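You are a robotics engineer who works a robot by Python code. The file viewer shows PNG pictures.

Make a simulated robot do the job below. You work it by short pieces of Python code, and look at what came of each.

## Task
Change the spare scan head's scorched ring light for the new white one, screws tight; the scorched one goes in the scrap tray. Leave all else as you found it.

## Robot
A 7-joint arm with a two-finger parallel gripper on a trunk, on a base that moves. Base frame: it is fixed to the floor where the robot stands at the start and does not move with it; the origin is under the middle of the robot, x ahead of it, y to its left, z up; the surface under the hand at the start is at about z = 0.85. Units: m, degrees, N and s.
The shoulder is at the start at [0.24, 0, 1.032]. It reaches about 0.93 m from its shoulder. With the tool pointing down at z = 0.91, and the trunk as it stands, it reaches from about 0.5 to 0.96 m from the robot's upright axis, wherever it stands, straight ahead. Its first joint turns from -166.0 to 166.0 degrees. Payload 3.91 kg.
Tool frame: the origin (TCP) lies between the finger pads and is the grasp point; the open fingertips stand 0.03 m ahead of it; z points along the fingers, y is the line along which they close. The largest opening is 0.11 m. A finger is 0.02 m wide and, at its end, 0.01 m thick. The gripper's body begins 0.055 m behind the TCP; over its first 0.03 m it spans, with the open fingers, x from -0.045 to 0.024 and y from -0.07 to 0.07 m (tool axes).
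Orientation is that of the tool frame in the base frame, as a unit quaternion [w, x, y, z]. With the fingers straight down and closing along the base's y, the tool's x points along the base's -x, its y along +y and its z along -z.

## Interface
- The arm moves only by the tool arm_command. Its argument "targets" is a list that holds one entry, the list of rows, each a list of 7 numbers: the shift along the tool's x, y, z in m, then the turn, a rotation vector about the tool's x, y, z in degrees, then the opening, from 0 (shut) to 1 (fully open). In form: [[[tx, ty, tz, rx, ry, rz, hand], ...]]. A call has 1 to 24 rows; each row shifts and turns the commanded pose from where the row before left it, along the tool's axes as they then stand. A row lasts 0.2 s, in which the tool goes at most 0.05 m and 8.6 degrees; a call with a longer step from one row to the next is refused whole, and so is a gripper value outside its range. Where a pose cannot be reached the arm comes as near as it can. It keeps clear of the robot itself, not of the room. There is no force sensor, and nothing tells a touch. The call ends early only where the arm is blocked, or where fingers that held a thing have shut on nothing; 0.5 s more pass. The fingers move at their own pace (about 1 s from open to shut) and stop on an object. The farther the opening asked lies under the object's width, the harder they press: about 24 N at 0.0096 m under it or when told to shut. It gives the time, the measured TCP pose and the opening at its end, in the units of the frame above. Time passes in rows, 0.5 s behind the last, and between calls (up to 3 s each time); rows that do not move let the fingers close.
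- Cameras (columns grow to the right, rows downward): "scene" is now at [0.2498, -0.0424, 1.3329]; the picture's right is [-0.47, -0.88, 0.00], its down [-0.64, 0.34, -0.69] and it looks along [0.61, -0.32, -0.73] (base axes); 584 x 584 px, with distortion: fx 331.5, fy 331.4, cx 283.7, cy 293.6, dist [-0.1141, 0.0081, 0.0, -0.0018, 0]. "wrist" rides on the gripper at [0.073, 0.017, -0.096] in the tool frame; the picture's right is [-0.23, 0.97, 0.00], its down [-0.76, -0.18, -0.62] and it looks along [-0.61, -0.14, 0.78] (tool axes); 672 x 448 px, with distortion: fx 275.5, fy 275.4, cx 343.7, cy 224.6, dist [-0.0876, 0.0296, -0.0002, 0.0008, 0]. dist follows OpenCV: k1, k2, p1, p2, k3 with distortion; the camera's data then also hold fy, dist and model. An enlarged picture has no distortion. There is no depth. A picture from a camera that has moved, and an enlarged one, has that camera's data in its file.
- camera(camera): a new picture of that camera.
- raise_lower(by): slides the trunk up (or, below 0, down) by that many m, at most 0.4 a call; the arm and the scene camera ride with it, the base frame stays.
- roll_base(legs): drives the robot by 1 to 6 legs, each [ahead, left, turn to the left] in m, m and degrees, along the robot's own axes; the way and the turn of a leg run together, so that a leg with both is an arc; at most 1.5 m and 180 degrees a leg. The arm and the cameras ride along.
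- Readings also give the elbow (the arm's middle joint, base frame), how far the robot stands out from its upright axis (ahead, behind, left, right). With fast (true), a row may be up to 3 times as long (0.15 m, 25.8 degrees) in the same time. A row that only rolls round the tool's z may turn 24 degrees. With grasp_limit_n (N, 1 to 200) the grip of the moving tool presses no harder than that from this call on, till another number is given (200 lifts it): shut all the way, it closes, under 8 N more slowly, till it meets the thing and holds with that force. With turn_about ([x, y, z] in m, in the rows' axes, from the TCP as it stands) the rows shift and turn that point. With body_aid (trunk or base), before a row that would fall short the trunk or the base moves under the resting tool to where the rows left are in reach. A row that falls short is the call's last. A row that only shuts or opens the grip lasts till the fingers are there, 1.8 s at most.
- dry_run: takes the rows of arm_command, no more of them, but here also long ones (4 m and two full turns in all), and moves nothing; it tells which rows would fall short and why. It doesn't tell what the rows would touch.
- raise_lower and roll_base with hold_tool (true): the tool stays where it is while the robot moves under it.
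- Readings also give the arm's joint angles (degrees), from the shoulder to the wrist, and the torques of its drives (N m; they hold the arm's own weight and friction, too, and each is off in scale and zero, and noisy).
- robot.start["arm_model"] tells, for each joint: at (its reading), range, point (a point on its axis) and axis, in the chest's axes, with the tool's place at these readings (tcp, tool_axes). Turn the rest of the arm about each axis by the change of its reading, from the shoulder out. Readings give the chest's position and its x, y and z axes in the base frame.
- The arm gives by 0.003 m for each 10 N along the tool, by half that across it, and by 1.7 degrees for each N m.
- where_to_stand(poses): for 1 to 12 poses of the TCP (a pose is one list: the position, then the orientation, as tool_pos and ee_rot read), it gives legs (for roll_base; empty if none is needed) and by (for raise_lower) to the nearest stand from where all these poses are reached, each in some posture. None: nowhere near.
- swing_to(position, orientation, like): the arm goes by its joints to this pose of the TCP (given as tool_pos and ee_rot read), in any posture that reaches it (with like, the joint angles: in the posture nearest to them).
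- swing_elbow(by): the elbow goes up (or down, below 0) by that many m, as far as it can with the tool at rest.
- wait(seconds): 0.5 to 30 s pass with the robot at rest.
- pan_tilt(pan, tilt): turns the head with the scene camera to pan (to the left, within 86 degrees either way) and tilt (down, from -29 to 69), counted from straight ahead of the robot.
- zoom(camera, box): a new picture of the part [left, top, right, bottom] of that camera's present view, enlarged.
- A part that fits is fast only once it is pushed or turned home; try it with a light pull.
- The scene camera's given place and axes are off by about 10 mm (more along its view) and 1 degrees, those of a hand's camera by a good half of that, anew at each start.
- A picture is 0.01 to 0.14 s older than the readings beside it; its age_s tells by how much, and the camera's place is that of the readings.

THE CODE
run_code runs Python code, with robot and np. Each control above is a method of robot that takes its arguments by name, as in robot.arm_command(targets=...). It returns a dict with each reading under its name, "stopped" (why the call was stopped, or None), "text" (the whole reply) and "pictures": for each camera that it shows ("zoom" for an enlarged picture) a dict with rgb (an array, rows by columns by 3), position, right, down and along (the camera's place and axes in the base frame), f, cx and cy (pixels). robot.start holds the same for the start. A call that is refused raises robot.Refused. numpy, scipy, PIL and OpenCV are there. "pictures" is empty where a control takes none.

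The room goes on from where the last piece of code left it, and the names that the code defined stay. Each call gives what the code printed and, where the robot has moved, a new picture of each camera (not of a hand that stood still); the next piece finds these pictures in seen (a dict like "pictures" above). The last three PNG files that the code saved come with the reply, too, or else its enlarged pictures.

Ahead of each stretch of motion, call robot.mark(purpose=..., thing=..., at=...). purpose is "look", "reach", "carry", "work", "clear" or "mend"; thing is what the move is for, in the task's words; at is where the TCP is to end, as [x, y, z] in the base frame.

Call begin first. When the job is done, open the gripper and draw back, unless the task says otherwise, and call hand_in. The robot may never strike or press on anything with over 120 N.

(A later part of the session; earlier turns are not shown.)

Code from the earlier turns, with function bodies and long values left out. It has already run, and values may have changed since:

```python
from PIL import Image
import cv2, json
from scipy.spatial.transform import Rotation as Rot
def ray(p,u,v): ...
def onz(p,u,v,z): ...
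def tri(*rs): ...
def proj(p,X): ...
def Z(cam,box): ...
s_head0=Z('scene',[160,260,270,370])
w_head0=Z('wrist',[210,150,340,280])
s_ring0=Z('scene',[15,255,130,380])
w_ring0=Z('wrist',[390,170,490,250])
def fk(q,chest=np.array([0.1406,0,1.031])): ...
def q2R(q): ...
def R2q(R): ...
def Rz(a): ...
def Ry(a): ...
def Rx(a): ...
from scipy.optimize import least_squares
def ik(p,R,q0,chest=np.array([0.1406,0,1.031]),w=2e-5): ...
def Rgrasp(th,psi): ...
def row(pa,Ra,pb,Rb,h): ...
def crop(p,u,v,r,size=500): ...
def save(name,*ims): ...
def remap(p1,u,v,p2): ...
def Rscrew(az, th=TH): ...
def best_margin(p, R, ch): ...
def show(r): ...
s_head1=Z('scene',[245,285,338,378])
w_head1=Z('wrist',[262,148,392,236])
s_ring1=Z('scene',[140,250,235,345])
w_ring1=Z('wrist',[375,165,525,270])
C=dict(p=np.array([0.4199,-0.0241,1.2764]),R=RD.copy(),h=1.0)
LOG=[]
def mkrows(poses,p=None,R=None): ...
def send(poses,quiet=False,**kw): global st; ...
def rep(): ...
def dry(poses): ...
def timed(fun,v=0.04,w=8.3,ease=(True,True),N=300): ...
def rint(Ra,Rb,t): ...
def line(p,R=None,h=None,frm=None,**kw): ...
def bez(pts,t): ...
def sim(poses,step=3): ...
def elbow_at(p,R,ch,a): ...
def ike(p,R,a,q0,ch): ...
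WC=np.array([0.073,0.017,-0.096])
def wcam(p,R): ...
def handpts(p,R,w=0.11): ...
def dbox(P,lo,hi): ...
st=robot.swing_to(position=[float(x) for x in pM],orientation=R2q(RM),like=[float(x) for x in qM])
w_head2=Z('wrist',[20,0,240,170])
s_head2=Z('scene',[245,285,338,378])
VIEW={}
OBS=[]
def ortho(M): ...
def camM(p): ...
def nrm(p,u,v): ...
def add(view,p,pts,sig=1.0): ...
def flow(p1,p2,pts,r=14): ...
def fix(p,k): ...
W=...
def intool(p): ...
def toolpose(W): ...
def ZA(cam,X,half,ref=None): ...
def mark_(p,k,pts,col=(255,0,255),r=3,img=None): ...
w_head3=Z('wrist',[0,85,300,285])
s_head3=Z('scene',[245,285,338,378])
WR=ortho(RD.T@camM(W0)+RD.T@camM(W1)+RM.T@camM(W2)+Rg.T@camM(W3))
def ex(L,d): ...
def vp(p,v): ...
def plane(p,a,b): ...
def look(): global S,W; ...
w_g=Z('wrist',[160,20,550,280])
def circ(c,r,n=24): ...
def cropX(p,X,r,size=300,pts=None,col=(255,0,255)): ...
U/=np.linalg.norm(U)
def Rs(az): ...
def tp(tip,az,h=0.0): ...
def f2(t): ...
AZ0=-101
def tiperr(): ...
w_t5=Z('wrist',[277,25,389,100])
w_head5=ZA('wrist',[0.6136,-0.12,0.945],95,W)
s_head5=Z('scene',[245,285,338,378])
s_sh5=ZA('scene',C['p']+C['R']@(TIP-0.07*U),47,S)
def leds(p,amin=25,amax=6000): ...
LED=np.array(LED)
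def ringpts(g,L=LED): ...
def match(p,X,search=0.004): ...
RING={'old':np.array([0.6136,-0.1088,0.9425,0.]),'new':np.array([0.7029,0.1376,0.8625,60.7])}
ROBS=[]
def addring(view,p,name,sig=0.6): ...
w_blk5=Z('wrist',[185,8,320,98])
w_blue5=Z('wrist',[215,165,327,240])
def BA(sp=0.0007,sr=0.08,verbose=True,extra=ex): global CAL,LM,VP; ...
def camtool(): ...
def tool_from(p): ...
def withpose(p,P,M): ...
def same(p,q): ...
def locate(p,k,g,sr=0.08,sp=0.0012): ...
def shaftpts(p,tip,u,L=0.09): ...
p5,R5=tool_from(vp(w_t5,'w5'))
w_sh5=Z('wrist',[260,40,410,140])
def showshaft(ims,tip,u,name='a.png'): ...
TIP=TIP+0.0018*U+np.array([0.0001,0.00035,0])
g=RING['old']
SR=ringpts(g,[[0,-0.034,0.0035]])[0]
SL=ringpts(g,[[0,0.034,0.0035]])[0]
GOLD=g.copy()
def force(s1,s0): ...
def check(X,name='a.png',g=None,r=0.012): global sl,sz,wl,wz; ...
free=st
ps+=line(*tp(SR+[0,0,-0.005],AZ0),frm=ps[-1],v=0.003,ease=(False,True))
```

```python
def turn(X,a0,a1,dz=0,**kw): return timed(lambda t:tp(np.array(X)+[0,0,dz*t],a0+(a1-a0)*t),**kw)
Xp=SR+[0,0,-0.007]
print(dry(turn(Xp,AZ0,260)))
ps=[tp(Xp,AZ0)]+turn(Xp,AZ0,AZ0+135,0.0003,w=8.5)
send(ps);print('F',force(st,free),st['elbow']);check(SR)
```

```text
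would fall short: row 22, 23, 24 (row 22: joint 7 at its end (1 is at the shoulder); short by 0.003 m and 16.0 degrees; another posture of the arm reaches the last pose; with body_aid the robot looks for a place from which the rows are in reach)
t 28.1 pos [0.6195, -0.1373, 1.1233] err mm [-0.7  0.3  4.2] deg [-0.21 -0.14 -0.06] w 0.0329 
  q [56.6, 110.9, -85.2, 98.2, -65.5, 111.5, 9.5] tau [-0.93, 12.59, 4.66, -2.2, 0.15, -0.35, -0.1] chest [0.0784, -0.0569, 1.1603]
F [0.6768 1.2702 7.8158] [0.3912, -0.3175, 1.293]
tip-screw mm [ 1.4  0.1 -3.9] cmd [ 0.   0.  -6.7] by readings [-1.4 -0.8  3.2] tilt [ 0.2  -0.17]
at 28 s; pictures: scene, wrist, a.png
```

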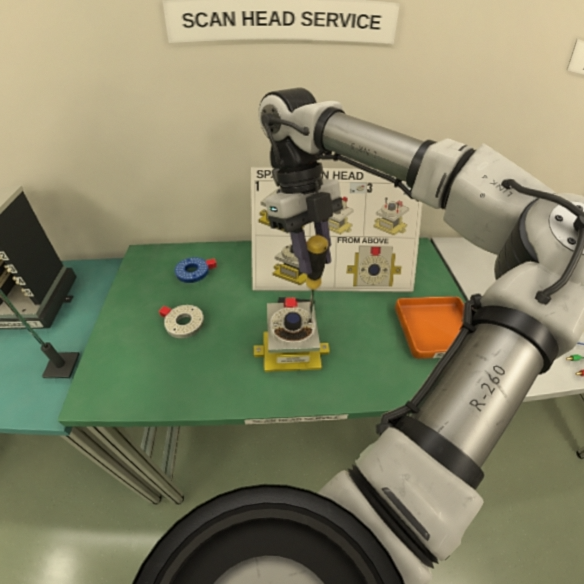

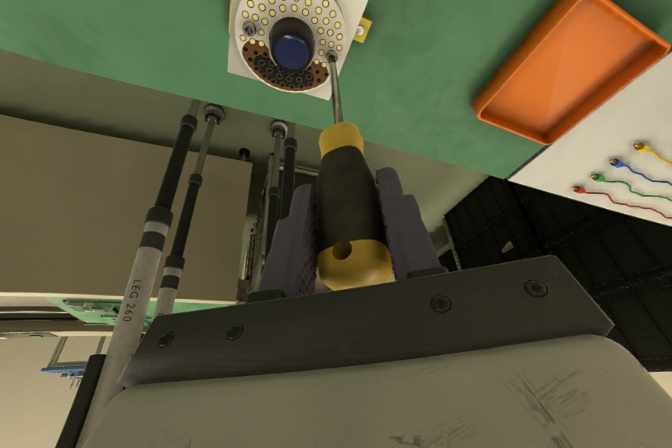

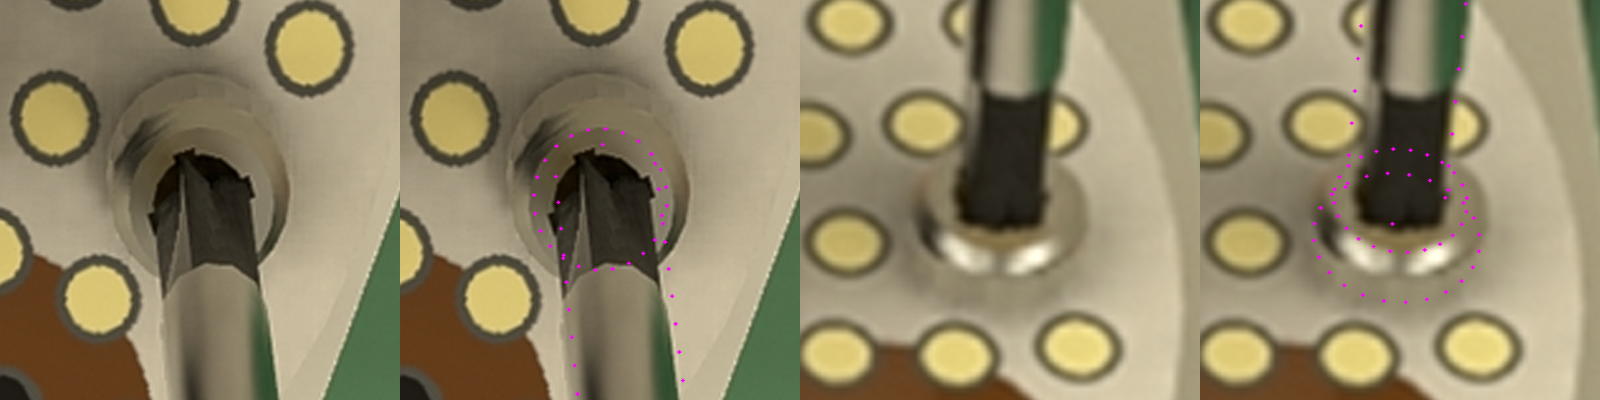

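```python
ps=turn(Xp+[0,0,0.0005],AZ0+135,AZ0+270,0.0012,w=8.5)
send(ps);print('F',force(st,free),st['elbow']);check(SR)
```

```text
t 32.0 pos [0.6042, -0.1413, 1.1221] err mm [-1.  -0.3  1.6] deg [-0.2  -0.19 -0.34] w 0.0329 
  q [75.2, 99.5, -69.0, 125.2, -88.3, 92.3, -117.1] tau [-0.27, 11.25, 4.92, -2.0, 0.0, -0.1, -0.12] chest [0.0786, -0.0567, 1.1604]
F [-2.4332  1.2495  8.8825] [0.3013, -0.3897, 1.2357]
tip-screw mm [-1.   1.  -3.4] cmd [ 0.   0.  -5.3] by readings [0. 1. 2.] tilt [ 0.18 -0.06]
at 32 s; pictures: scene, wrist, a.png
```

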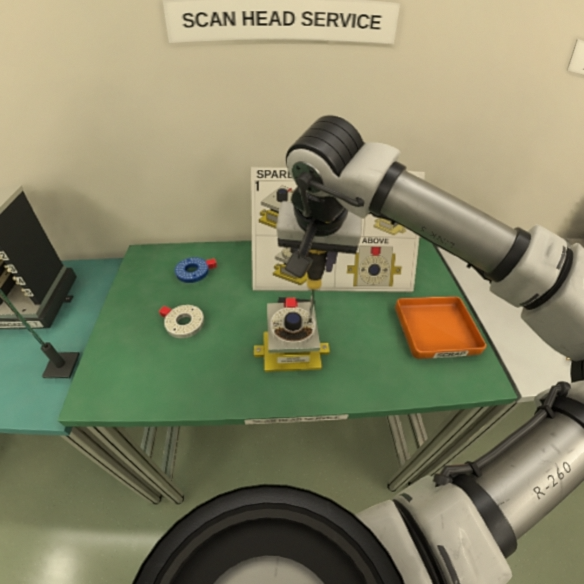

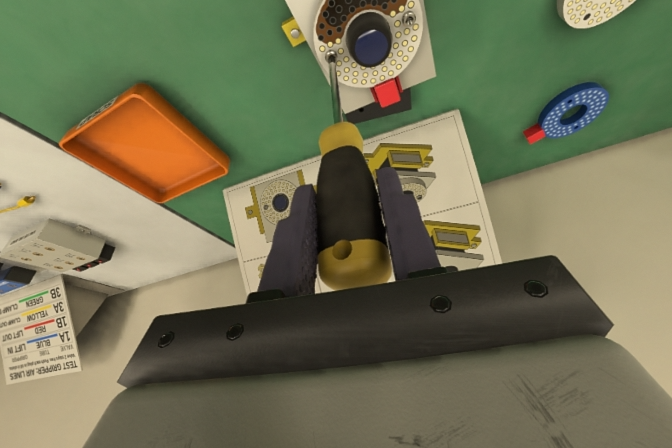

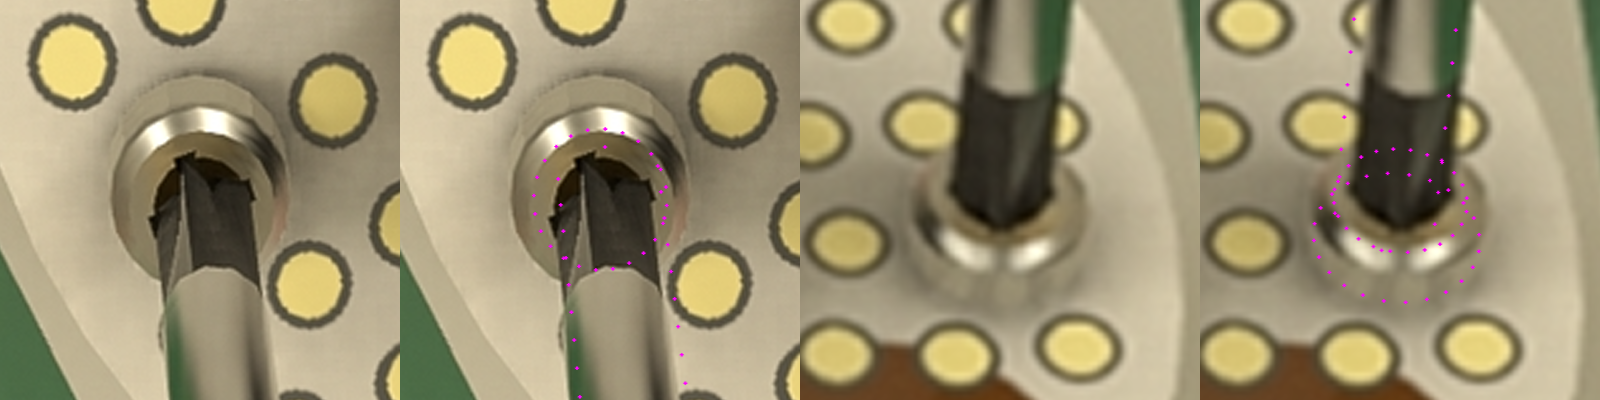

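```python
import time
def retip(X,gain=1.0):
    global TIP,U
    p,R=tool_from(wl);e=p+R@TIP-X;e[2]=0
    if np.linalg.norm(e)>0.003: print('tip far off');return False
    G=TIP-U*0.165;TIP=TIP-gain*R.T@e;U=(TIP-G)/np.linalg.norm(TIP-G);return True
retip(SR)
def rewind(X,a1,a0,press=0.002):
    # X: present top of the screw head
    up=np.array(X)+[0,0,0.003]
    ps=[tp(X+[0,0,-0.001],a1),tp(up,a1)]+turn(up,a1,a0,w=18)+[tp(X+[0,0,0.0015],a0),tp(X+[0,0,-0.002],a0),tp(X+[0,0,-0.0042-press],a0)]
    return send(ps,quiet=True,fast=True)
def stroke(X,a0,a1,press=0.002,w=12.2):
    return send(turn(X+[0,0,-0.0042-press],a0,a1,0.0008*(a1-a0)/360,w=w),fast=w>8.6)
rise=0.0006;t0=time.time()
rewind(SR+[0,0,rise],169,-101);rep();check(SR,'a.png')
print(time.time()-t0)
```

```text
t 36.8 pos [0.6121, -0.1501, 1.1243] err mm [0.  0.5 4.1] deg [ 0.25 -0.14  0.15] w 0.0329 
  q [78.7, 108.4, -79.6, 108.7, -54.4, 80.0, 132.2] tau [-0.58, 12.82, 4.8, -1.34, -0.18, 0.08, 0.0] chest [0.0782, -0.0567, 1.1626]
tip-screw mm [ 0.1  0.6 -3.3] cmd [ 0.   0.  -5.6] by readings [1.6 1.1 2.3] tilt [0.08 0.13]
12.884238004684448
at 37 s; pictures: scene, wrist, a.png
```

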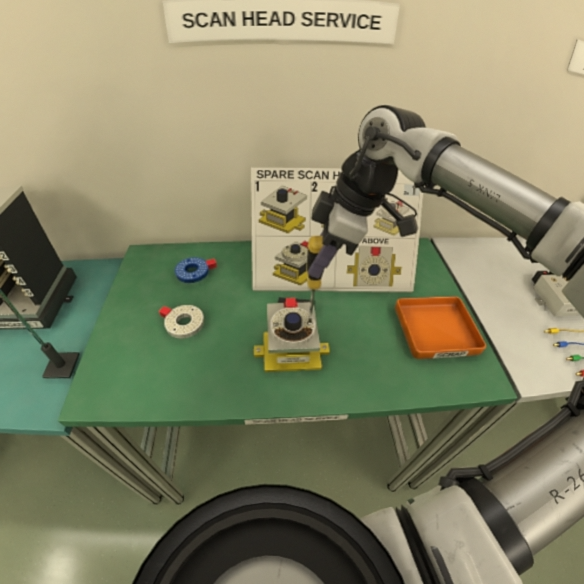

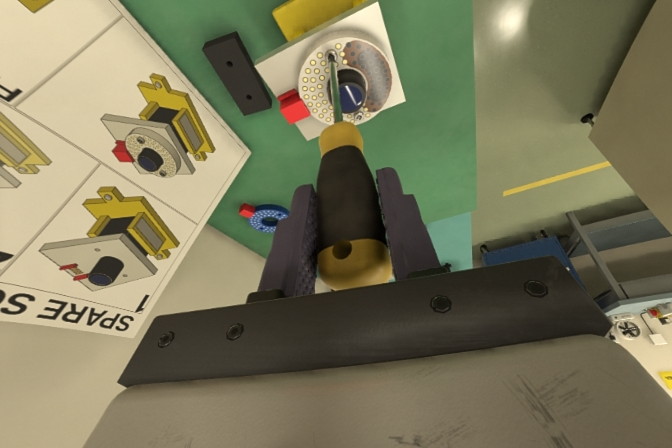

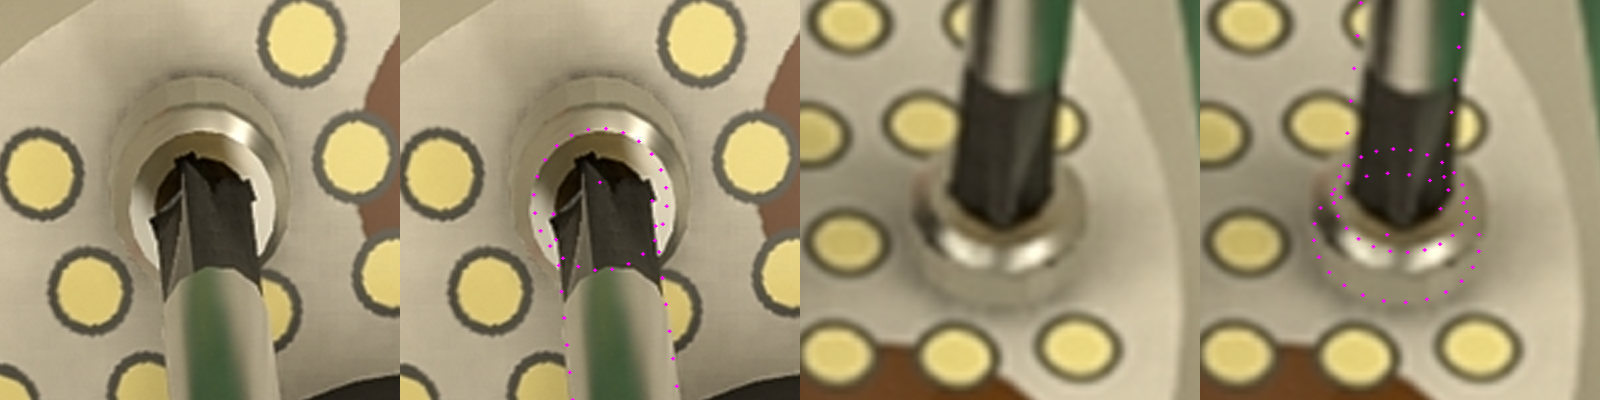

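```python
retip(SR,0.6)
def meas(X):
    # height of the shaft/fin border in the scene crop, and the crops themselves
    check(X,'a.png');a=cropX(sl,X+[0,0,0.002],0.012,400);b=cropX(wl,X,0.012,400)
    g=cv2.GaussianBlur(a.astype(float).mean(2),(0,0),2)[:,185:215].mean(1);d=np.diff(g)[20:170];y=20+np.argmin(d)
    print('border y',y,'F',force(st,free).round(1));return np.vstack([a,b])
film=[meas(SR)]
ok=stroke(SR+[0,0,rise],-101,169);rise+=0.0006;film.append(meas(SR))
ok=ok and rewind(SR+[0,0,rise],169,-101);film.append(meas(SR))
ok=ok and stroke(SR+[0,0,rise],-101,169);rise+=0.0006;film.append(meas(SR));rep()
save('a.png',*film)
```

```text
tip-screw mm [ 0.   0.2 -3.2] cmd [-0.1 -0.3 -5.6] by readings [1.6 1.1 2.3] tilt [0.06 0.02]
border y 111 F [-0.3  0.1  7.8]
t 42.0 pos [0.6054, -0.1407, 1.1246] err mm [0.2 0.4 3.8] deg [-0.11 -0.12 -0.02] w 0.0329 
  q [75.3, 99.8, -69.0, 124.8, -87.6, 92.0, -117.8] tau [-0.16, 11.54, 5.33, -1.7, -0.11, -0.13, -0.05] chest [0.0784, -0.0567, 1.1624]
tip-screw mm [-0.8  0.8 -2.4] cmd [ 0.  0. -5.] by readings [-0.1 -0.7  3.1] tilt [ 0.01 -0.14]
border y 105 F [-2.4  1.2  8. ]
tip-screw mm [-0.5 -0.  -2.4] cmd [ 0.  0. -5.] by readings [0.1 0.5 2.9] tilt [-0.06  0.22]
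border y 103 F [-0.6  0.5  6. ]
t 51.9 pos [0.6053, -0.141, 1.125] err mm [0.1 0.1 3.6] deg [-0.12  0.13  0.21] w 0.0329 
  q [75.4, 100.1, -69.1, 124.6, -87.1, 91.7, -118.2] tau [-0.87, 12.24, 5.33, -2.31, -0.27, -0.26, -0.06] chest [0.0782, -0.0568, 1.1624]
tip-screw mm [-1.2  1.1 -1.5] cmd [ 0.   0.  -4.4] by readings [0.1 0.6 3.6] tilt [-0.12 -0.03]
border y 97 F [-3.   1.3  7.9]
t 51.9 pos [0.6053, -0.141, 1.125] err mm [0.1 0.1 3.6] deg [-0.12  0.13  0.21] w 0.0329 
  q [75.4, 100.1, -69.1, 124.6, -87.1, 91.7, -118.2] tau [-0.87, 12.24, 5.33, -2.31, -0.27, -0.26, -0.06] chest [0.0782, -0.0568, 1.1624]
at 52 s; pictures: scene, wrist, a.png
```

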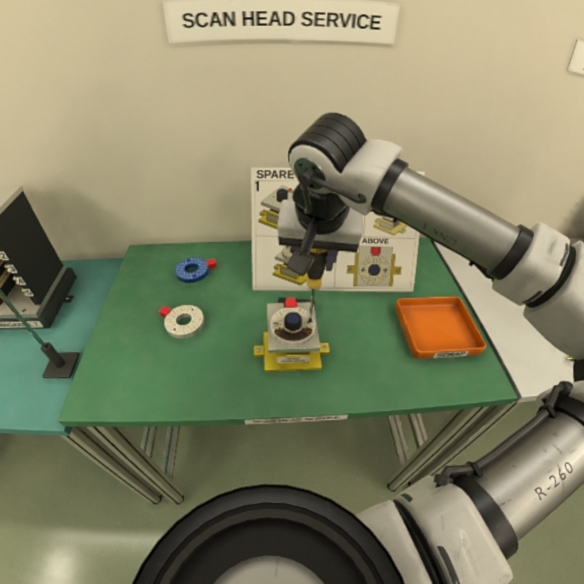

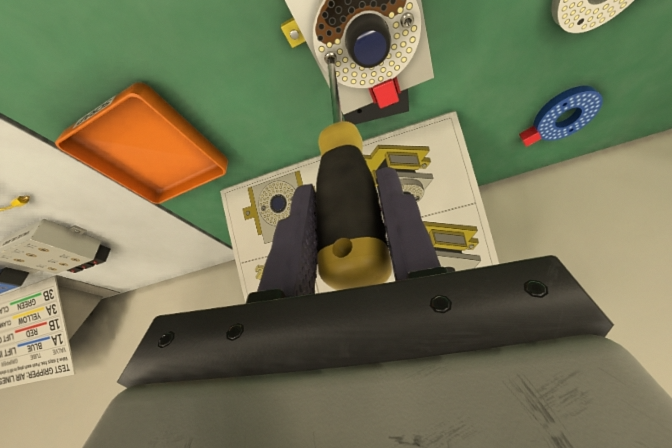

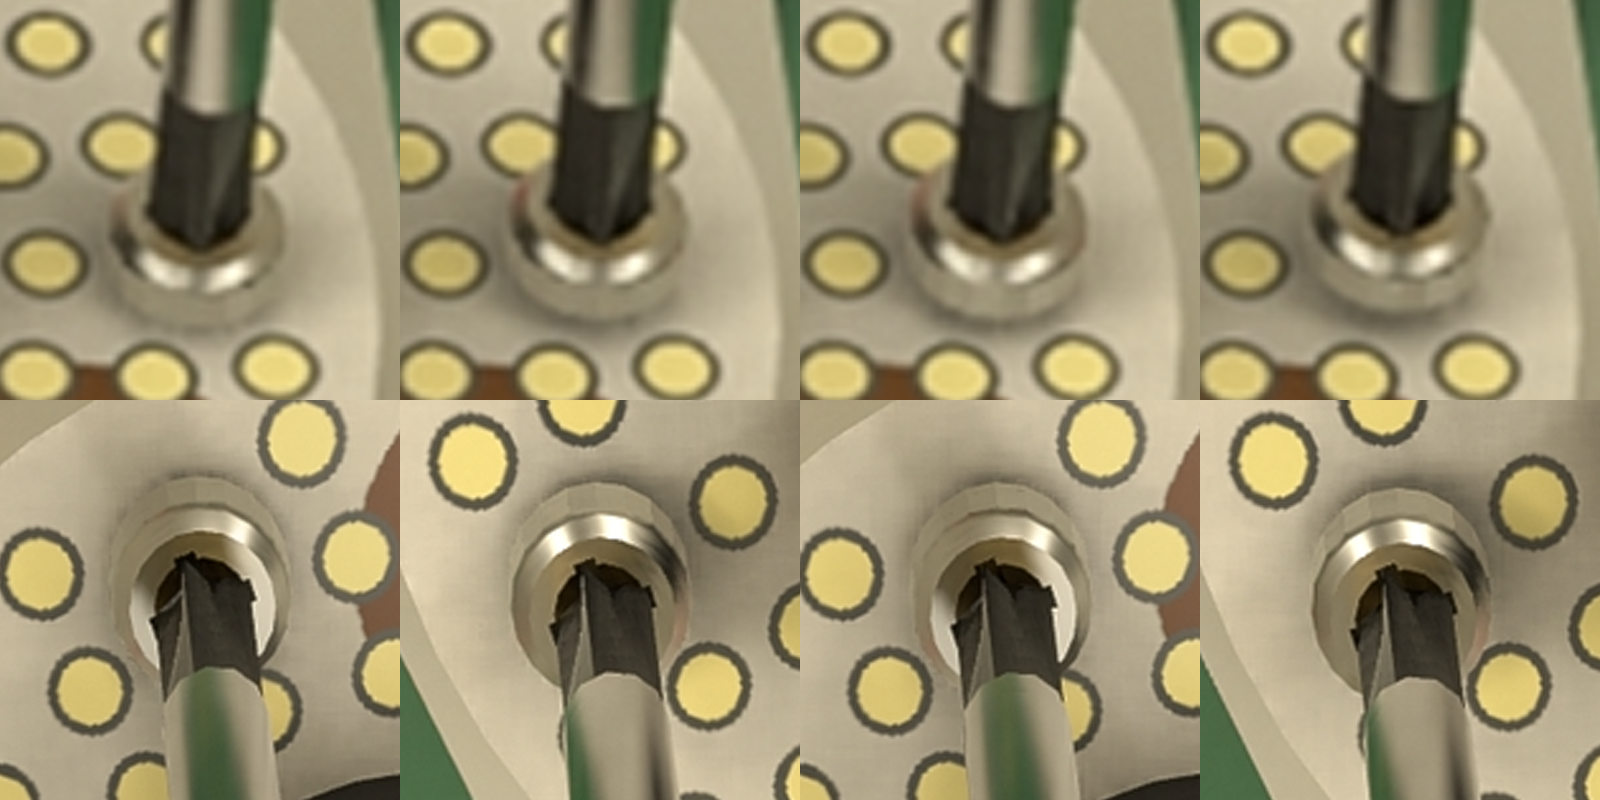

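```python
PITCH=0.00095
def stroke(X,a0,a1,press=0.002,w=12.2):
    return send(turn(X+[0,0,-0.0042-press],a0,a1,PITCH*(a1-a0)/360,w=w),fast=w>8.6,quiet=True)
def meas(X,rise=0):
    global BY
    check(X,'a.png');a=cropX(sl,X+[0,0,0.002],0.012,400);b=cropX(wl,X,0.012,400)
    g=cv2.GaussianBlur(a.astype(float).mean(2),(0,0),2)[:,185:215].mean(1);d=np.diff(g)[10:170];BY=10+np.argmin(d)
    print('   border y',BY,'F',force(st,free).round(1),'q',st['joint angles']);return np.vstack([a,b])
retip(SR,0.6);rise=0.0022;film=[];last=97
for k in range(2):
    if not rewind(SR+[0,0,rise],169,-101,0.001): break
    if not stroke(SR+[0,0,rise],-101,169,0.001): break
    film.append(meas(SR));d=last-BY;last=BY
    if d<4 or d>14: break
    rise+=0.0007;retip(SR,0.5)
print(TIP,U);save('a.png',*film)
```

```text
tip-screw mm [-1.2  0.9 -0.5] cmd [ 0.   0.  -2.3] by readings [-1.5  0.1  1.4] tilt [-0.58 -0.14]
   border y 88 F [-2.2  1.3  2.7] q [74.1, 98.1, -67.9, 123.8, -87.7, 94.5, -118.3]
tip-screw mm [-0.3  0.7  1.7] cmd [ 0.   0.  -1.6] by readings [0.6 0.3 3.5] tilt [-0.14 -0.08]
   border y 56 F [-2.6  1.4  3.3] q [75.0, 99.7, -68.5, 123.9, -86.7, 92.5, -118.6]
[ 0.0514 -0.0014  0.171 ] [ 0.3313 -0.0098  0.9435]
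at 72 s; pictures: scene, wrist, a.png
```

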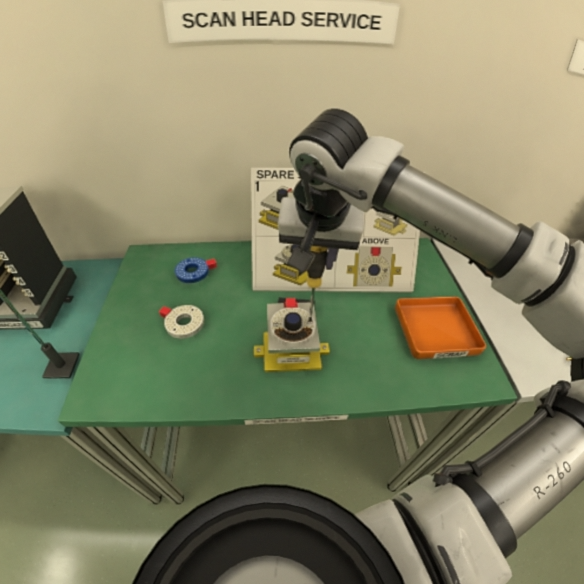

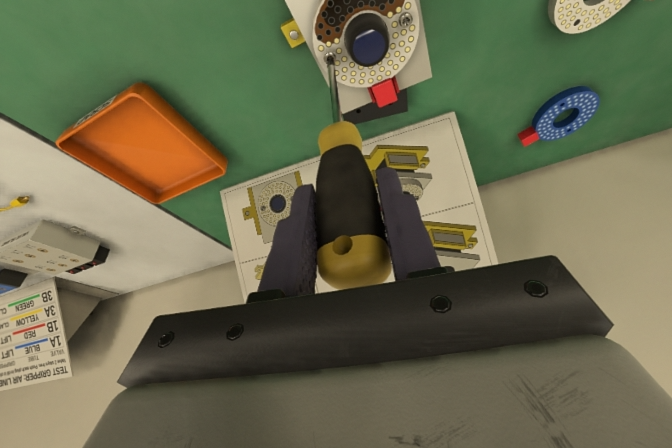

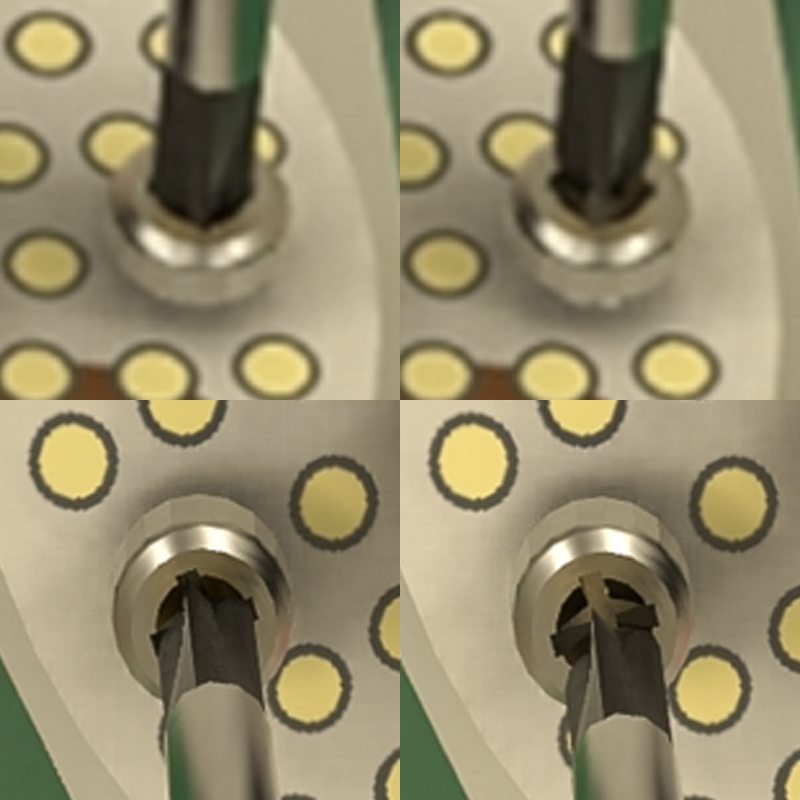

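```python
for c,s in LOG[-11:]:
    print(s['clock'],((np.array(s['tool_pos'])-c['p'])*1e3).round(1),np.degrees(Rot.from_matrix(q2R(s['ee_rot'])@c['R'].T).as_rotvec()).round(2),force(s,free).round(1),s['joint torques'],((fk(np.array(s['joint angles']),np.array([0.0785,-0.0566,1.1615]))[0]-c['p'])*1e3).round(1))
save('a.png',cropX(wl,SR+[0,0,0.003],0.008,700),cropX(sl,SR+[0,0,0.003],0.008,700))
w_g2=Z('wrist',[160,20,550,280]);save('b.png',w_g['rgb'],w_g2['rgb'])
```

```text
23.9 [-0.1 -0.3  1.6] [ 0.19 -0.15  0.27] [-0.6 -0.6  4.7] [-0.85, 14.03, 6.32, -0.9, 0.09, -0.27, 0.0] [-0.7  1.1  1.3]
28.1 [-0.7  0.3  4.2] [-0.21 -0.14 -0.06] [0.7 1.3 7.8] [-0.93, 12.59, 4.66, -2.2, 0.15, -0.35, -0.1] [-0.2  0.6  3.7]
32.0 [-1.  -0.3  1.6] [-0.2  -0.19 -0.34] [-2.5  1.3  8.9] [-0.27, 11.25, 4.92, -2.0, 0.0, -0.1, -0.12] [-0.6  0.4  2.5]
36.8 [0.  0.5 4.1] [ 0.25 -0.14  0.15] [-0.3  0.1  7.8] [-0.58, 12.82, 4.8, -1.34, -0.18, 0.08, 0.0] [0.1 0.8 2.8]
42.0 [0.2 0.4 3.8] [-0.11 -0.12 -0.02] [-2.5  1.3  7.9] [-0.16, 11.54, 5.33, -1.7, -0.11, -0.13, -0.05] [-0.3  0.3  3.3]
46.7 [-0.7 -0.4  3.7] [ 0.38 -0.1   0.39] [-0.6  0.5  6. ] [0.26, 12.32, 5.59, -1.8, -0.26, -0.04, -0.11] [0.3 0.2 2.2]
51.9 [0.1 0.1 3.6] [-0.12  0.13  0.21] [-3.   1.3  7.9] [-0.87, 12.24, 5.33, -2.31, -0.27, -0.26, -0.06] [-0.3  0.3  3.1]
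56.6 [-0.   0.5  2.3] [ 0.07 -0.05  0.37] [-0.8  0.4  2.4] [-0.92, 13.23, 6.77, -2.98, 0.0, -0.32, -0.04] [0.1 0.8 2.4]
61.8 [0.7 0.7 2. ] [-0.18  0.46  0.05] [-2.2  1.3  2.7] [-0.32, 12.63, 7.26, -2.7, -0.4, -0.27, -0.04] [1.  0.4 2.8]
66.5 [0.8 0.8 3.8] [ 0.22 -0.01  0.69] [ 0.2  0.2 -0.4] [-0.76, 13.42, 7.43, -3.41, 0.45, -0.13, -0.06] [0.2 0.6 2.9]
71.9 [ 1.4 -0.2  3.7] [-0.25  0.12  0.15] [-2.6  1.4  3.3] [-0.92, 13.33, 6.92, -3.17, -0.49, -0.29, -0.09] [0.7 0.3 3.4]
at 72 s; pictures: a.png, b.png
```

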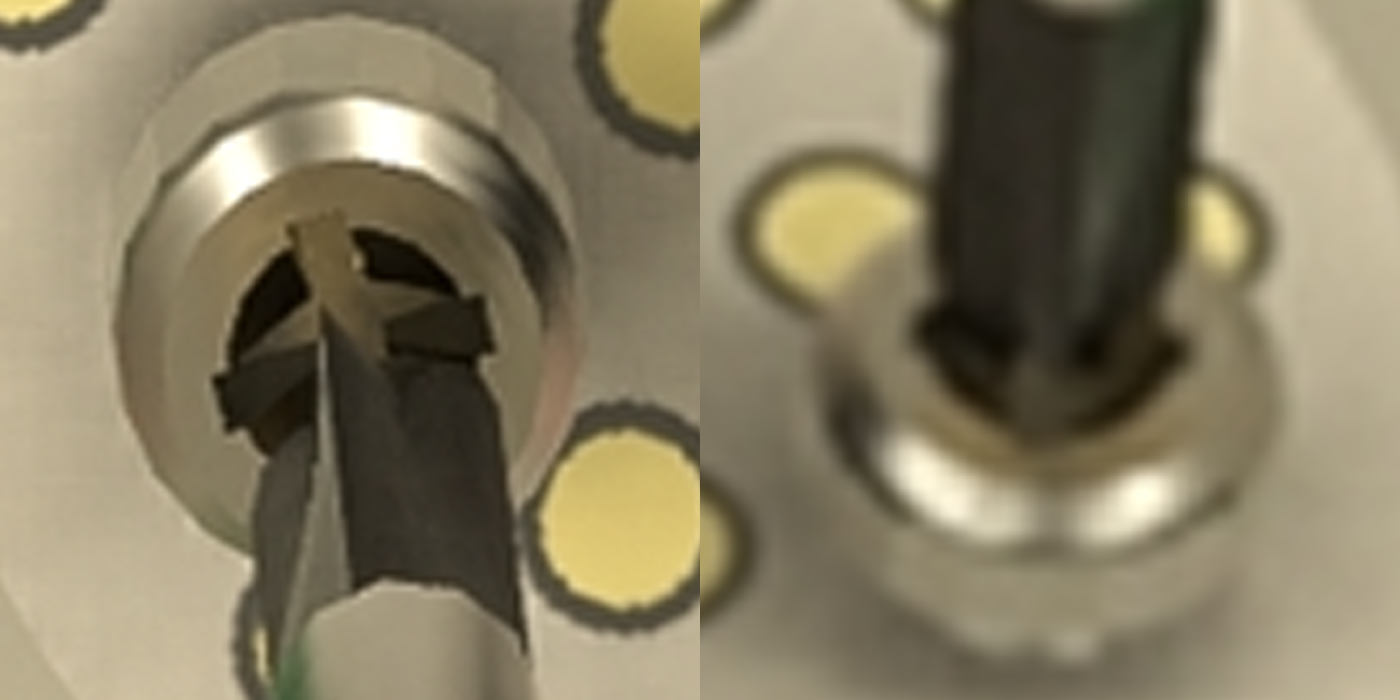

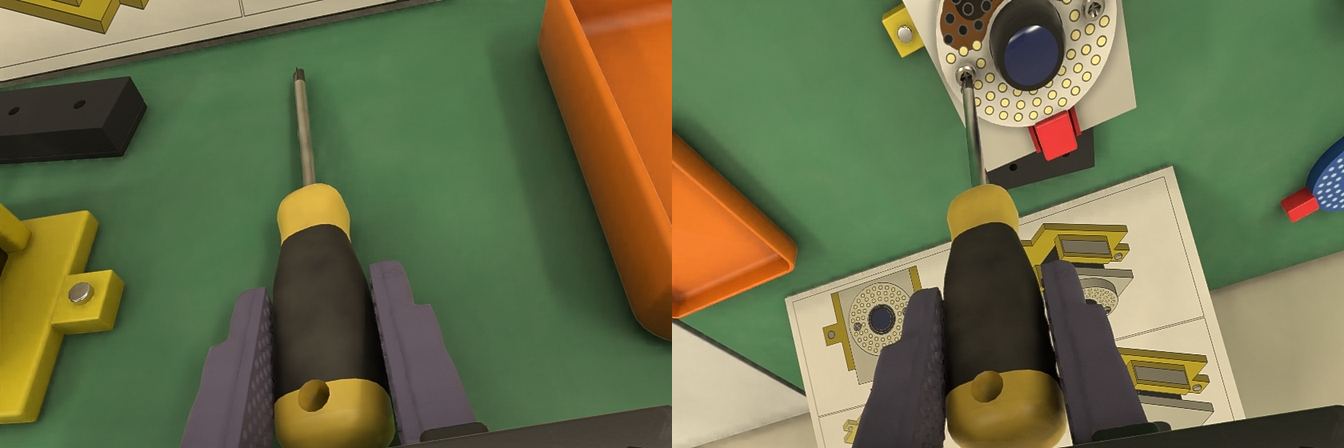

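```python
def integ(p,R,rows):
    for r_ in rows: p=p+R@np.array(r_[:3]);R=R@Rot.from_rotvec(r_[3:6],degrees=True).as_matrix()
    return p,R
X=SR+[0,0,0.0029];up=X+[0,0,0.003]
A_=[tp(X+[0,0,-0.001],169),tp(up,169)]+turn(up,169,-101,w=18)+[tp(X+[0,0,0.0015],-101),tp(X+[0,0,-0.002],-101),tp(X+[0,0,-0.0052],-101)]
B_=turn(X+[0,0,-0.0052],-101,169,PITCH*0.75,w=12.2)
for ps,(p_,R_) in((A_,(LOG[-3][0]['p'],LOG[-3][0]['R'])),(B_,A_[-1][:2])):
    rows=np.array(mkrows(ps,p_,R_));print(rows[5]*[1e3,1e3,1e3,1,1,1,1])
    for dp,dr in((4,4),(4,2),(4,1),(3,1),(5,2)):
        rr=np.c_[rows[:,:3].round(dp),rows[:,3:].round(dr)];a,b=integ(p_,R_,rr);print(dp,dr,(a-ps[-1][0])*1e3,np.degrees(Rot.from_matrix(b@ps[-1][1].T).as_rotvec()))
p,R=tool_from(wl);print('vision',(p-C['p'])*1e3,np.degrees(Rot.from_matrix(R@C['R'].T).as_rotvec()))
p,R=toolpose(W);print('camreading',(p-C['p'])*1e3,np.degrees(Rot.from_matrix(R@C['R'].T).as_rotvec()))
print(st['text'])
```

```text
[-0.26    2.4533  0.1167  5.7709 -0.1705 16.4348  0.    ]
4 4 [-0.0361 -0.45    0.4645] [-0.     -0.0005 -0.0004]
4 2 [-0.024  -0.4547  0.4634] [ 0.004  -0.0019  0.0716]
4 1 [-0.0187 -0.462   0.5442] [0.0542 0.2712 0.383 ]
3 1 [-2.2012  3.0823  1.2942] [0.0542 0.2712 0.383 ]
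5 2 [-0.0055  0.002  -0.0625] [ 0.004  -0.0019  0.0716]
[ -0.2428  -1.6874   0.0342  -3.9755   0.1175 -11.3217   0.    ]
4 4 [0.3029 0.2903 0.3702] [ 0.0003 -0.0001 -0.0006]
4 2 [0.3029 0.2913 0.3589] [-0.0298 -0.0286  0.0035]
4 1 [0.2973 0.3363 0.4173] [-0.2842 -0.0291 -0.2335]
3 1 [ 0.5787  2.6828 -1.1148] [-0.2842 -0.0291 -0.2335]
5 2 [0.0254 0.0278 0.0564] [-0.0298 -0.0286  0.0035]
vision [0.1162 0.9421 3.2936] [-0.0812  0.1396  0.3038]
camreading [1.0116 0.6388 3.4954] [-0.115  0.128  0.424]
clock: 71.9
tool_pos: [0.6067, -0.1414, 1.128]
ee_rot: [0.167, 0.092, 0.982, -0.013]
width: 0.0329
joint angles: [75.0, 99.7, -68.5, 123.9, -86.7, 92.5, -118.6]
joint torques: [-0.92, 13.33, 6.92, -3.17, -0.49, -0.29, -0.09]
elbow: [0.301, -0.3872, 1.2341]
joints allow a turn about the tool's z of: [290.0, -50.0]
trunk travel left (down, up): [-0.677, 0.005]
robot x, y, heading: [-0.0595, -0.0543, -0.1]
stands out: [0.693, 0.34, 0.34, 0.401]
chest position: [0.0785, -0.0571, 1.1623]
chest axes: [[1.0, 0.0, 0.0001], [0.0, 1.0, 0.0], [-0.0001, 0.0, 1.0]]
head pan, tilt: [-3.0, 45.9]
at 72 s; pictures: none, as the robot has not moved
```

```python
def mkrows(poses,p=None,R=None,end=False):
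    p=C['p'] if p is None else p;R=C['R'] if R is None else R;rows=[]
    for pb,Rb,h in poses:
        r_=row(p,R,pb,Rb,h);r_=[round(x,4) for x in r_[:3]]+[round(x,1) for x in r_[3:6]]+[round(r_[6],3)]
        if np.abs(r_[:3]).max()<0.00011 and np.abs(r_[3:6]).max()<0.11: r_[:6]=[0.0]*6
        rows.append(r_);p,R=integ(p,R,[r_])
    return (rows,p,R) if end else rows
def send(poses,quiet=False,**kw):
    global st
    n=len(poses);k=int(np.ceil(n/24));idx=np.linspace(0,n,k+1).round().astype(int)
    for i,j in zip(idx[:-1],idx[1:]):
        rows,p,R=mkrows(poses[i:j],end=True)
        st=robot.arm_command(targets=[rows],**kw)
        C.update(p=p,R=R,h=rows[-1][6]);LOG.append((dict(C),{a:b for a,b in st.items() if a!='pictures'}))
        if st['stopped']:
            print('STOPPED',st['text']);C['p']=np.array(st['tool_pos']);C['R']=q2R(st['ee_rot']);return False
    if not quiet: rep()
    return True
C['p']=C['p']+np.array([0.0003,0.0007,0.0034]);C['R']=Rot.from_rotvec([-0.05,0.14,0.25],degrees=True).as_matrix()@C['R']
rise=0.0029;film=[]
ok=rewind(SR+[0,0,rise],169,-101,0.0015);film.append(meas(SR))
if ok and BY>80:
    stroke(SR+[0,0,rise],-101,169,0.0015);film.append(meas(SR))
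save('a.png',*film)
```

```text
tip-screw mm [-0.2 -0.5 -0.1] cmd [-0.1  0.2 -2.8] by readings [ 0.5 -0.2  3. ] tilt [-0.06  0.3 ]
   border y 83 F [-0.8  0.7  6.8] q [78.5, 109.1, -79.9, 108.0, -53.6, 80.4, 131.7]
tip-screw mm [-1.   0.1  0.9] cmd [-0.  -0.1 -2. ] by readings [ 0.6 -1.7  4.1] tilt [-0.14 -0.01]
   border y 77 F [-2.7  1.  11.4] q [74.2, 97.5, -67.5, 123.9, -87.9, 94.8, -118.4]
at 82 s; pictures: scene, wrist, a.png
```

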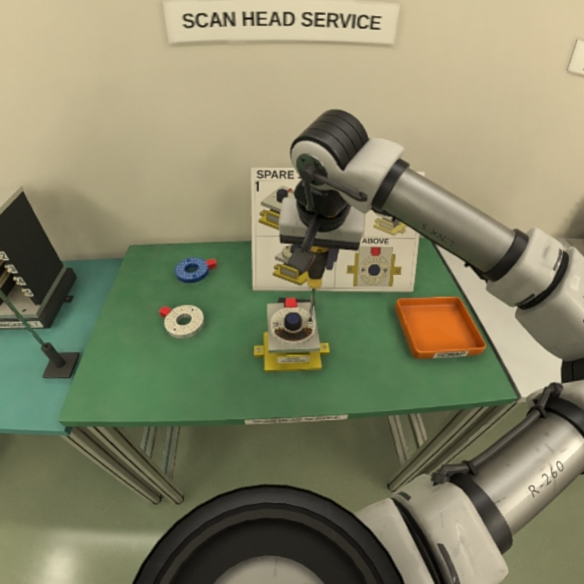

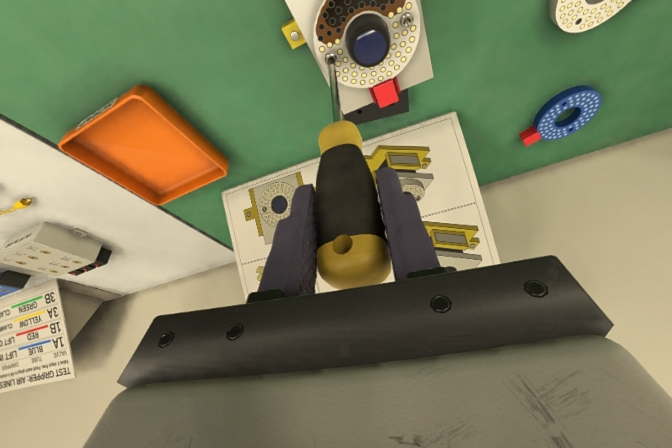

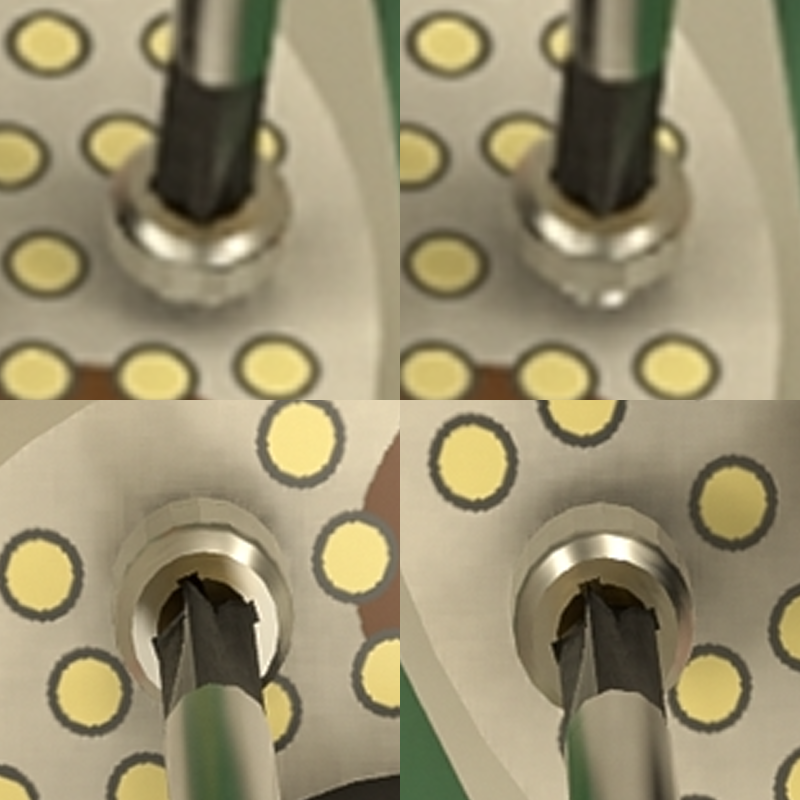

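```python
def seat(X):
    p,R=tool_from(wl);return (p+R@TIP-X)[2]+0.0042
retip(SR,0.5);rise=seat(SR);film=[];last=BY
for k in range(3):
    if not rewind(SR+[0,0,rise],169,-101,0.0018): break
    if not stroke(SR+[0,0,rise],-101,169,0.0018): break
    film.append(meas(SR));d=last-BY;last=BY
    if d<6 or d>11: break
    retip(SR,0.4);rise=seat(SR)
print(TIP,U);save('a.png',*film)
```

```text
tip-screw mm [-1.   0.3  1.8] cmd [ 0.1 -0.2 -0.2] by readings [-0.2 -0.9  2.7] tilt [-0.22 -0.15]
   border y 70 F [-2.5  1.3  8.3] q [74.2, 98.0, -67.6, 123.7, -87.4, 94.6, -118.7]
tip-screw mm [-1.   0.6  2.3] cmd [-0.   0.1  0.7] by readings [ 0.1 -0.4  1. ] tilt [-0.08  0.08]
   border y 63 F [-2.4  0.9  5.9] q [75.2, 100.0, -68.4, 123.7, -86.0, 92.4, -118.8]
tip-screw mm [-1.1  1.   2.5] cmd [-0.  -0.1  1.3] by readings [-0.  -0.5  0.3] tilt [-0.3   0.16]
   border y 62 F [-3.2  1.2  5.8] q [74.3, 98.2, -67.6, 123.4, -86.8, 94.4, -118.9]
[ 0.0502 -0.0016  0.1715] [ 0.3236 -0.0109  0.9461]
at 112 s; pictures: scene, wrist, a.png
```

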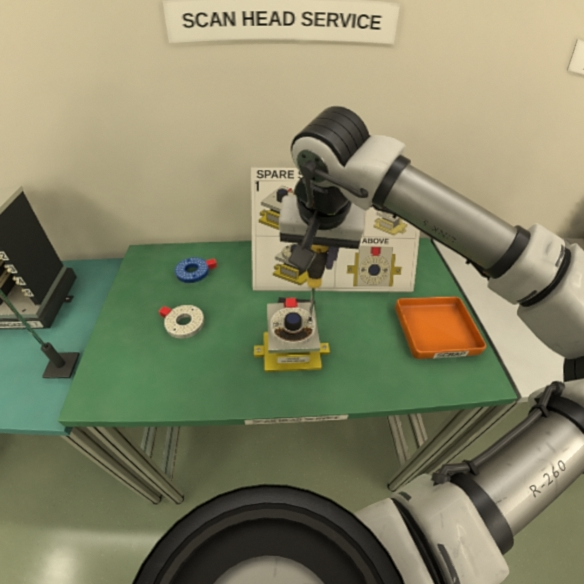

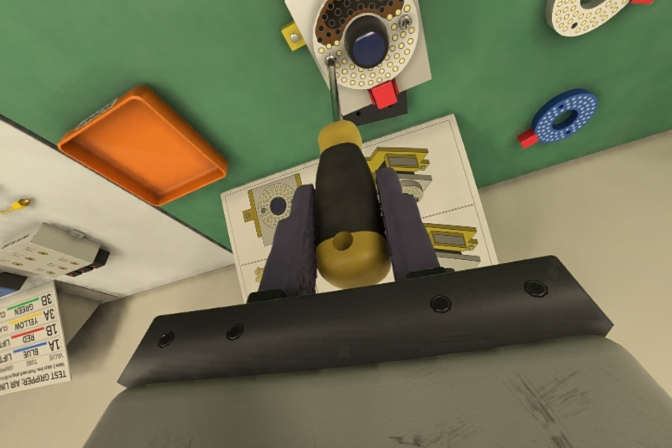

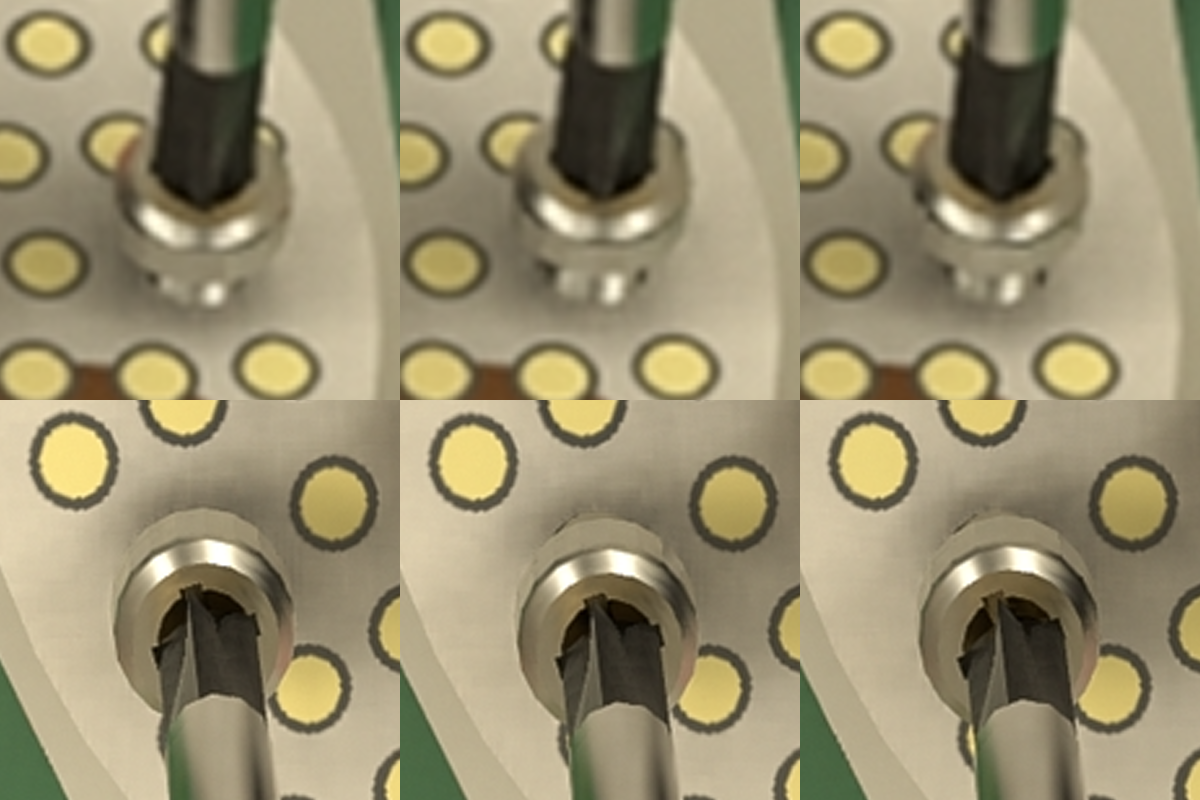

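```python
rise=seat(SR)
ps=line(*tp(SR+[0,0,rise+0.006],169),v=0.004)
robot.mark(purpose='clear',thing='right screw of the scorched ring light',at=list(map(float,ps[-1][0])))
send(ps);free169=st;check(SR+[0,0,0.010],r=0.016)
```

```text
t 113.0 pos [0.606, -0.143, 1.1388] err mm [ 0.5 -1.8  0.2] deg [ 0.11 -0.16  0.22] w 0.0326 
  q [74.3, 98.8, -66.5, 122.8, -86.0, 94.8, -119.1] tau [-0.64, 13.43, 7.4, -2.69, -0.31, -0.16, -0.06] chest [0.0792, -0.0581, 1.1612]
tip-screw mm [1.  0.5 2.1] cmd [-0.  -0.1  2.7] by readings [ 0.4 -0.6 -0.1] tilt [0.02 0.12]
at 113 s; pictures: scene, wrist, a.png
```

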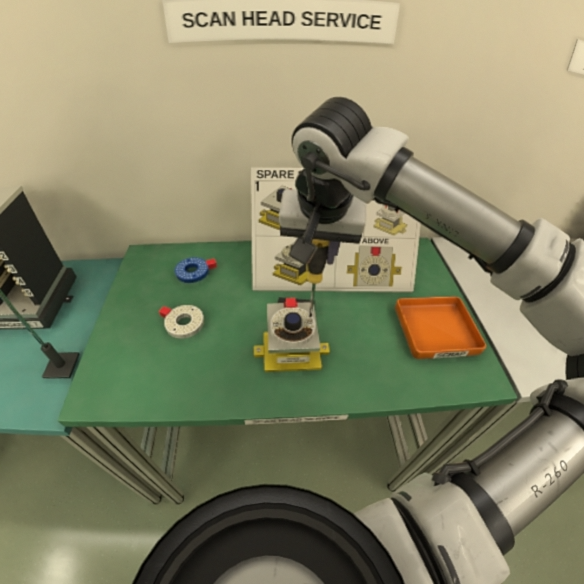

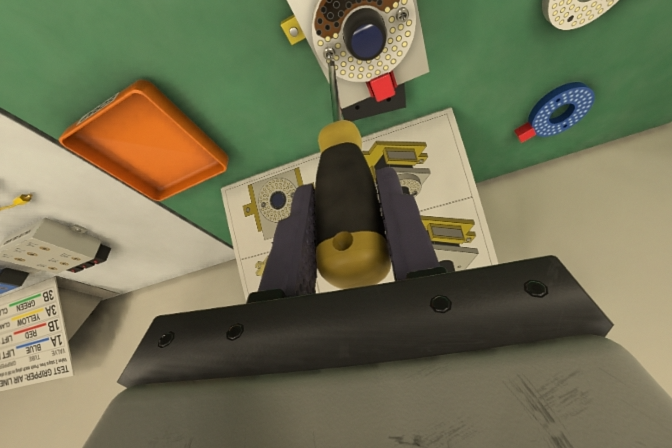

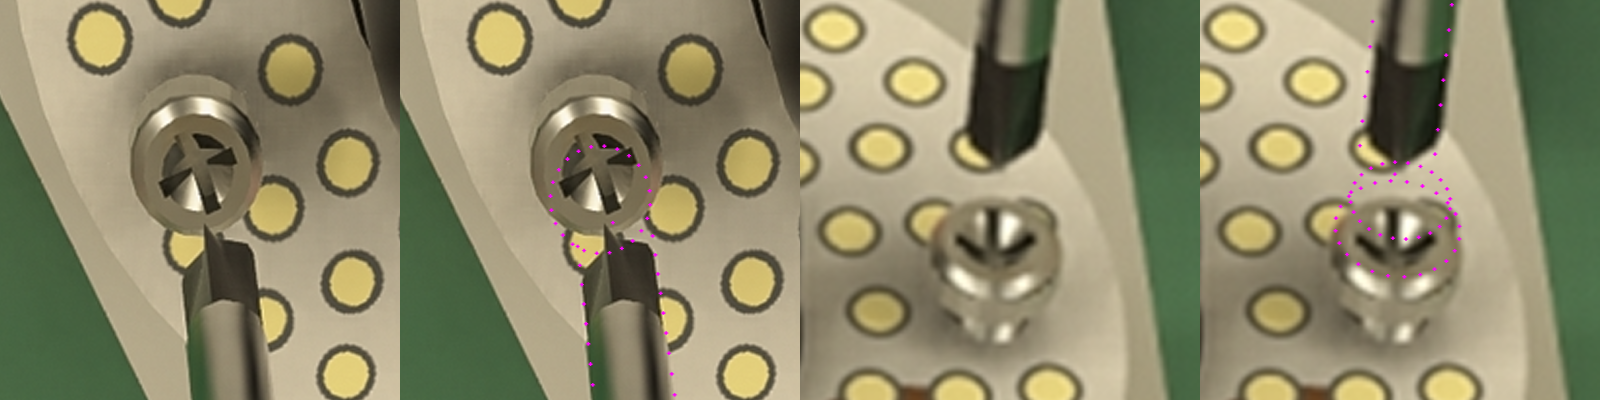

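```python
Ta=C['p']+C['R']@TIP;Tb=SL+[0,0,0.004]
ps=timed(lambda t:tp(bez([Ta,Ta+[0,0,0.025],Tb+[0,0,0.045],Tb+[0,0,0.02],Tb],t),169-270*t),w=17)
ps+=[tp(SL+[0,0,0.0015],-101),tp(SL+[0,0,-0.0015],-101),tp(SL+[0,0,-0.004],-101),tp(SL+[0,0,-0.0055],-101)]
print(len(ps),np.array([p+R@TIP for p,R,h in ps])[:,1:].round(3).tolist())
robot.mark(purpose='work',thing='left screw of the scorched ring light',at=list(map(float,ps[-1][0])))
send(ps,fast=True);m=meas(SL)
```

```text
22 [[-0.142, 0.963], [-0.14, 0.968], [-0.135, 0.973], [-0.129, 0.977], [-0.122, 0.98], [-0.115, 0.982], [-0.107, 0.983], [-0.101, 0.983], [-0.094, 0.982], [-0.089, 0.98], [-0.084, 0.978], [-0.08, 0.974], [-0.078, 0.97], [-0.076, 0.966], [-0.075, 0.961], [-0.074, 0.956], [-0.074, 0.953], [-0.074, 0.951], [-0.074, 0.949], [-0.074, 0.946], [-0.074, 0.943], [-0.074, 0.942]]
t 117.6 pos [0.613, -0.082, 1.1246] err mm [0.9 0.4 4.1] deg [ 0.   -0.05  0.15] w 0.0323 
  q [72.0, 109.3, -78.6, 112.1, -55.9, 78.0, 142.3] tau [0.02, 11.68, 4.53, -1.67, -0.26, -0.17, -0.12] chest [0.0788, -0.0581, 1.1608]
tip-screw mm [-0.  -0.6 -2.6] cmd [-0.2  0.1 -5.5] by readings [0.4 0.4 3.3] tilt [ 0.05 -0.05]
   border y 121 F [-1.3 -0.3  9.1] q [72.0, 109.3, -78.6, 112.1, -55.9, 78.0, 142.3]
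at 118 s; pictures: scene, wrist, a.png
```

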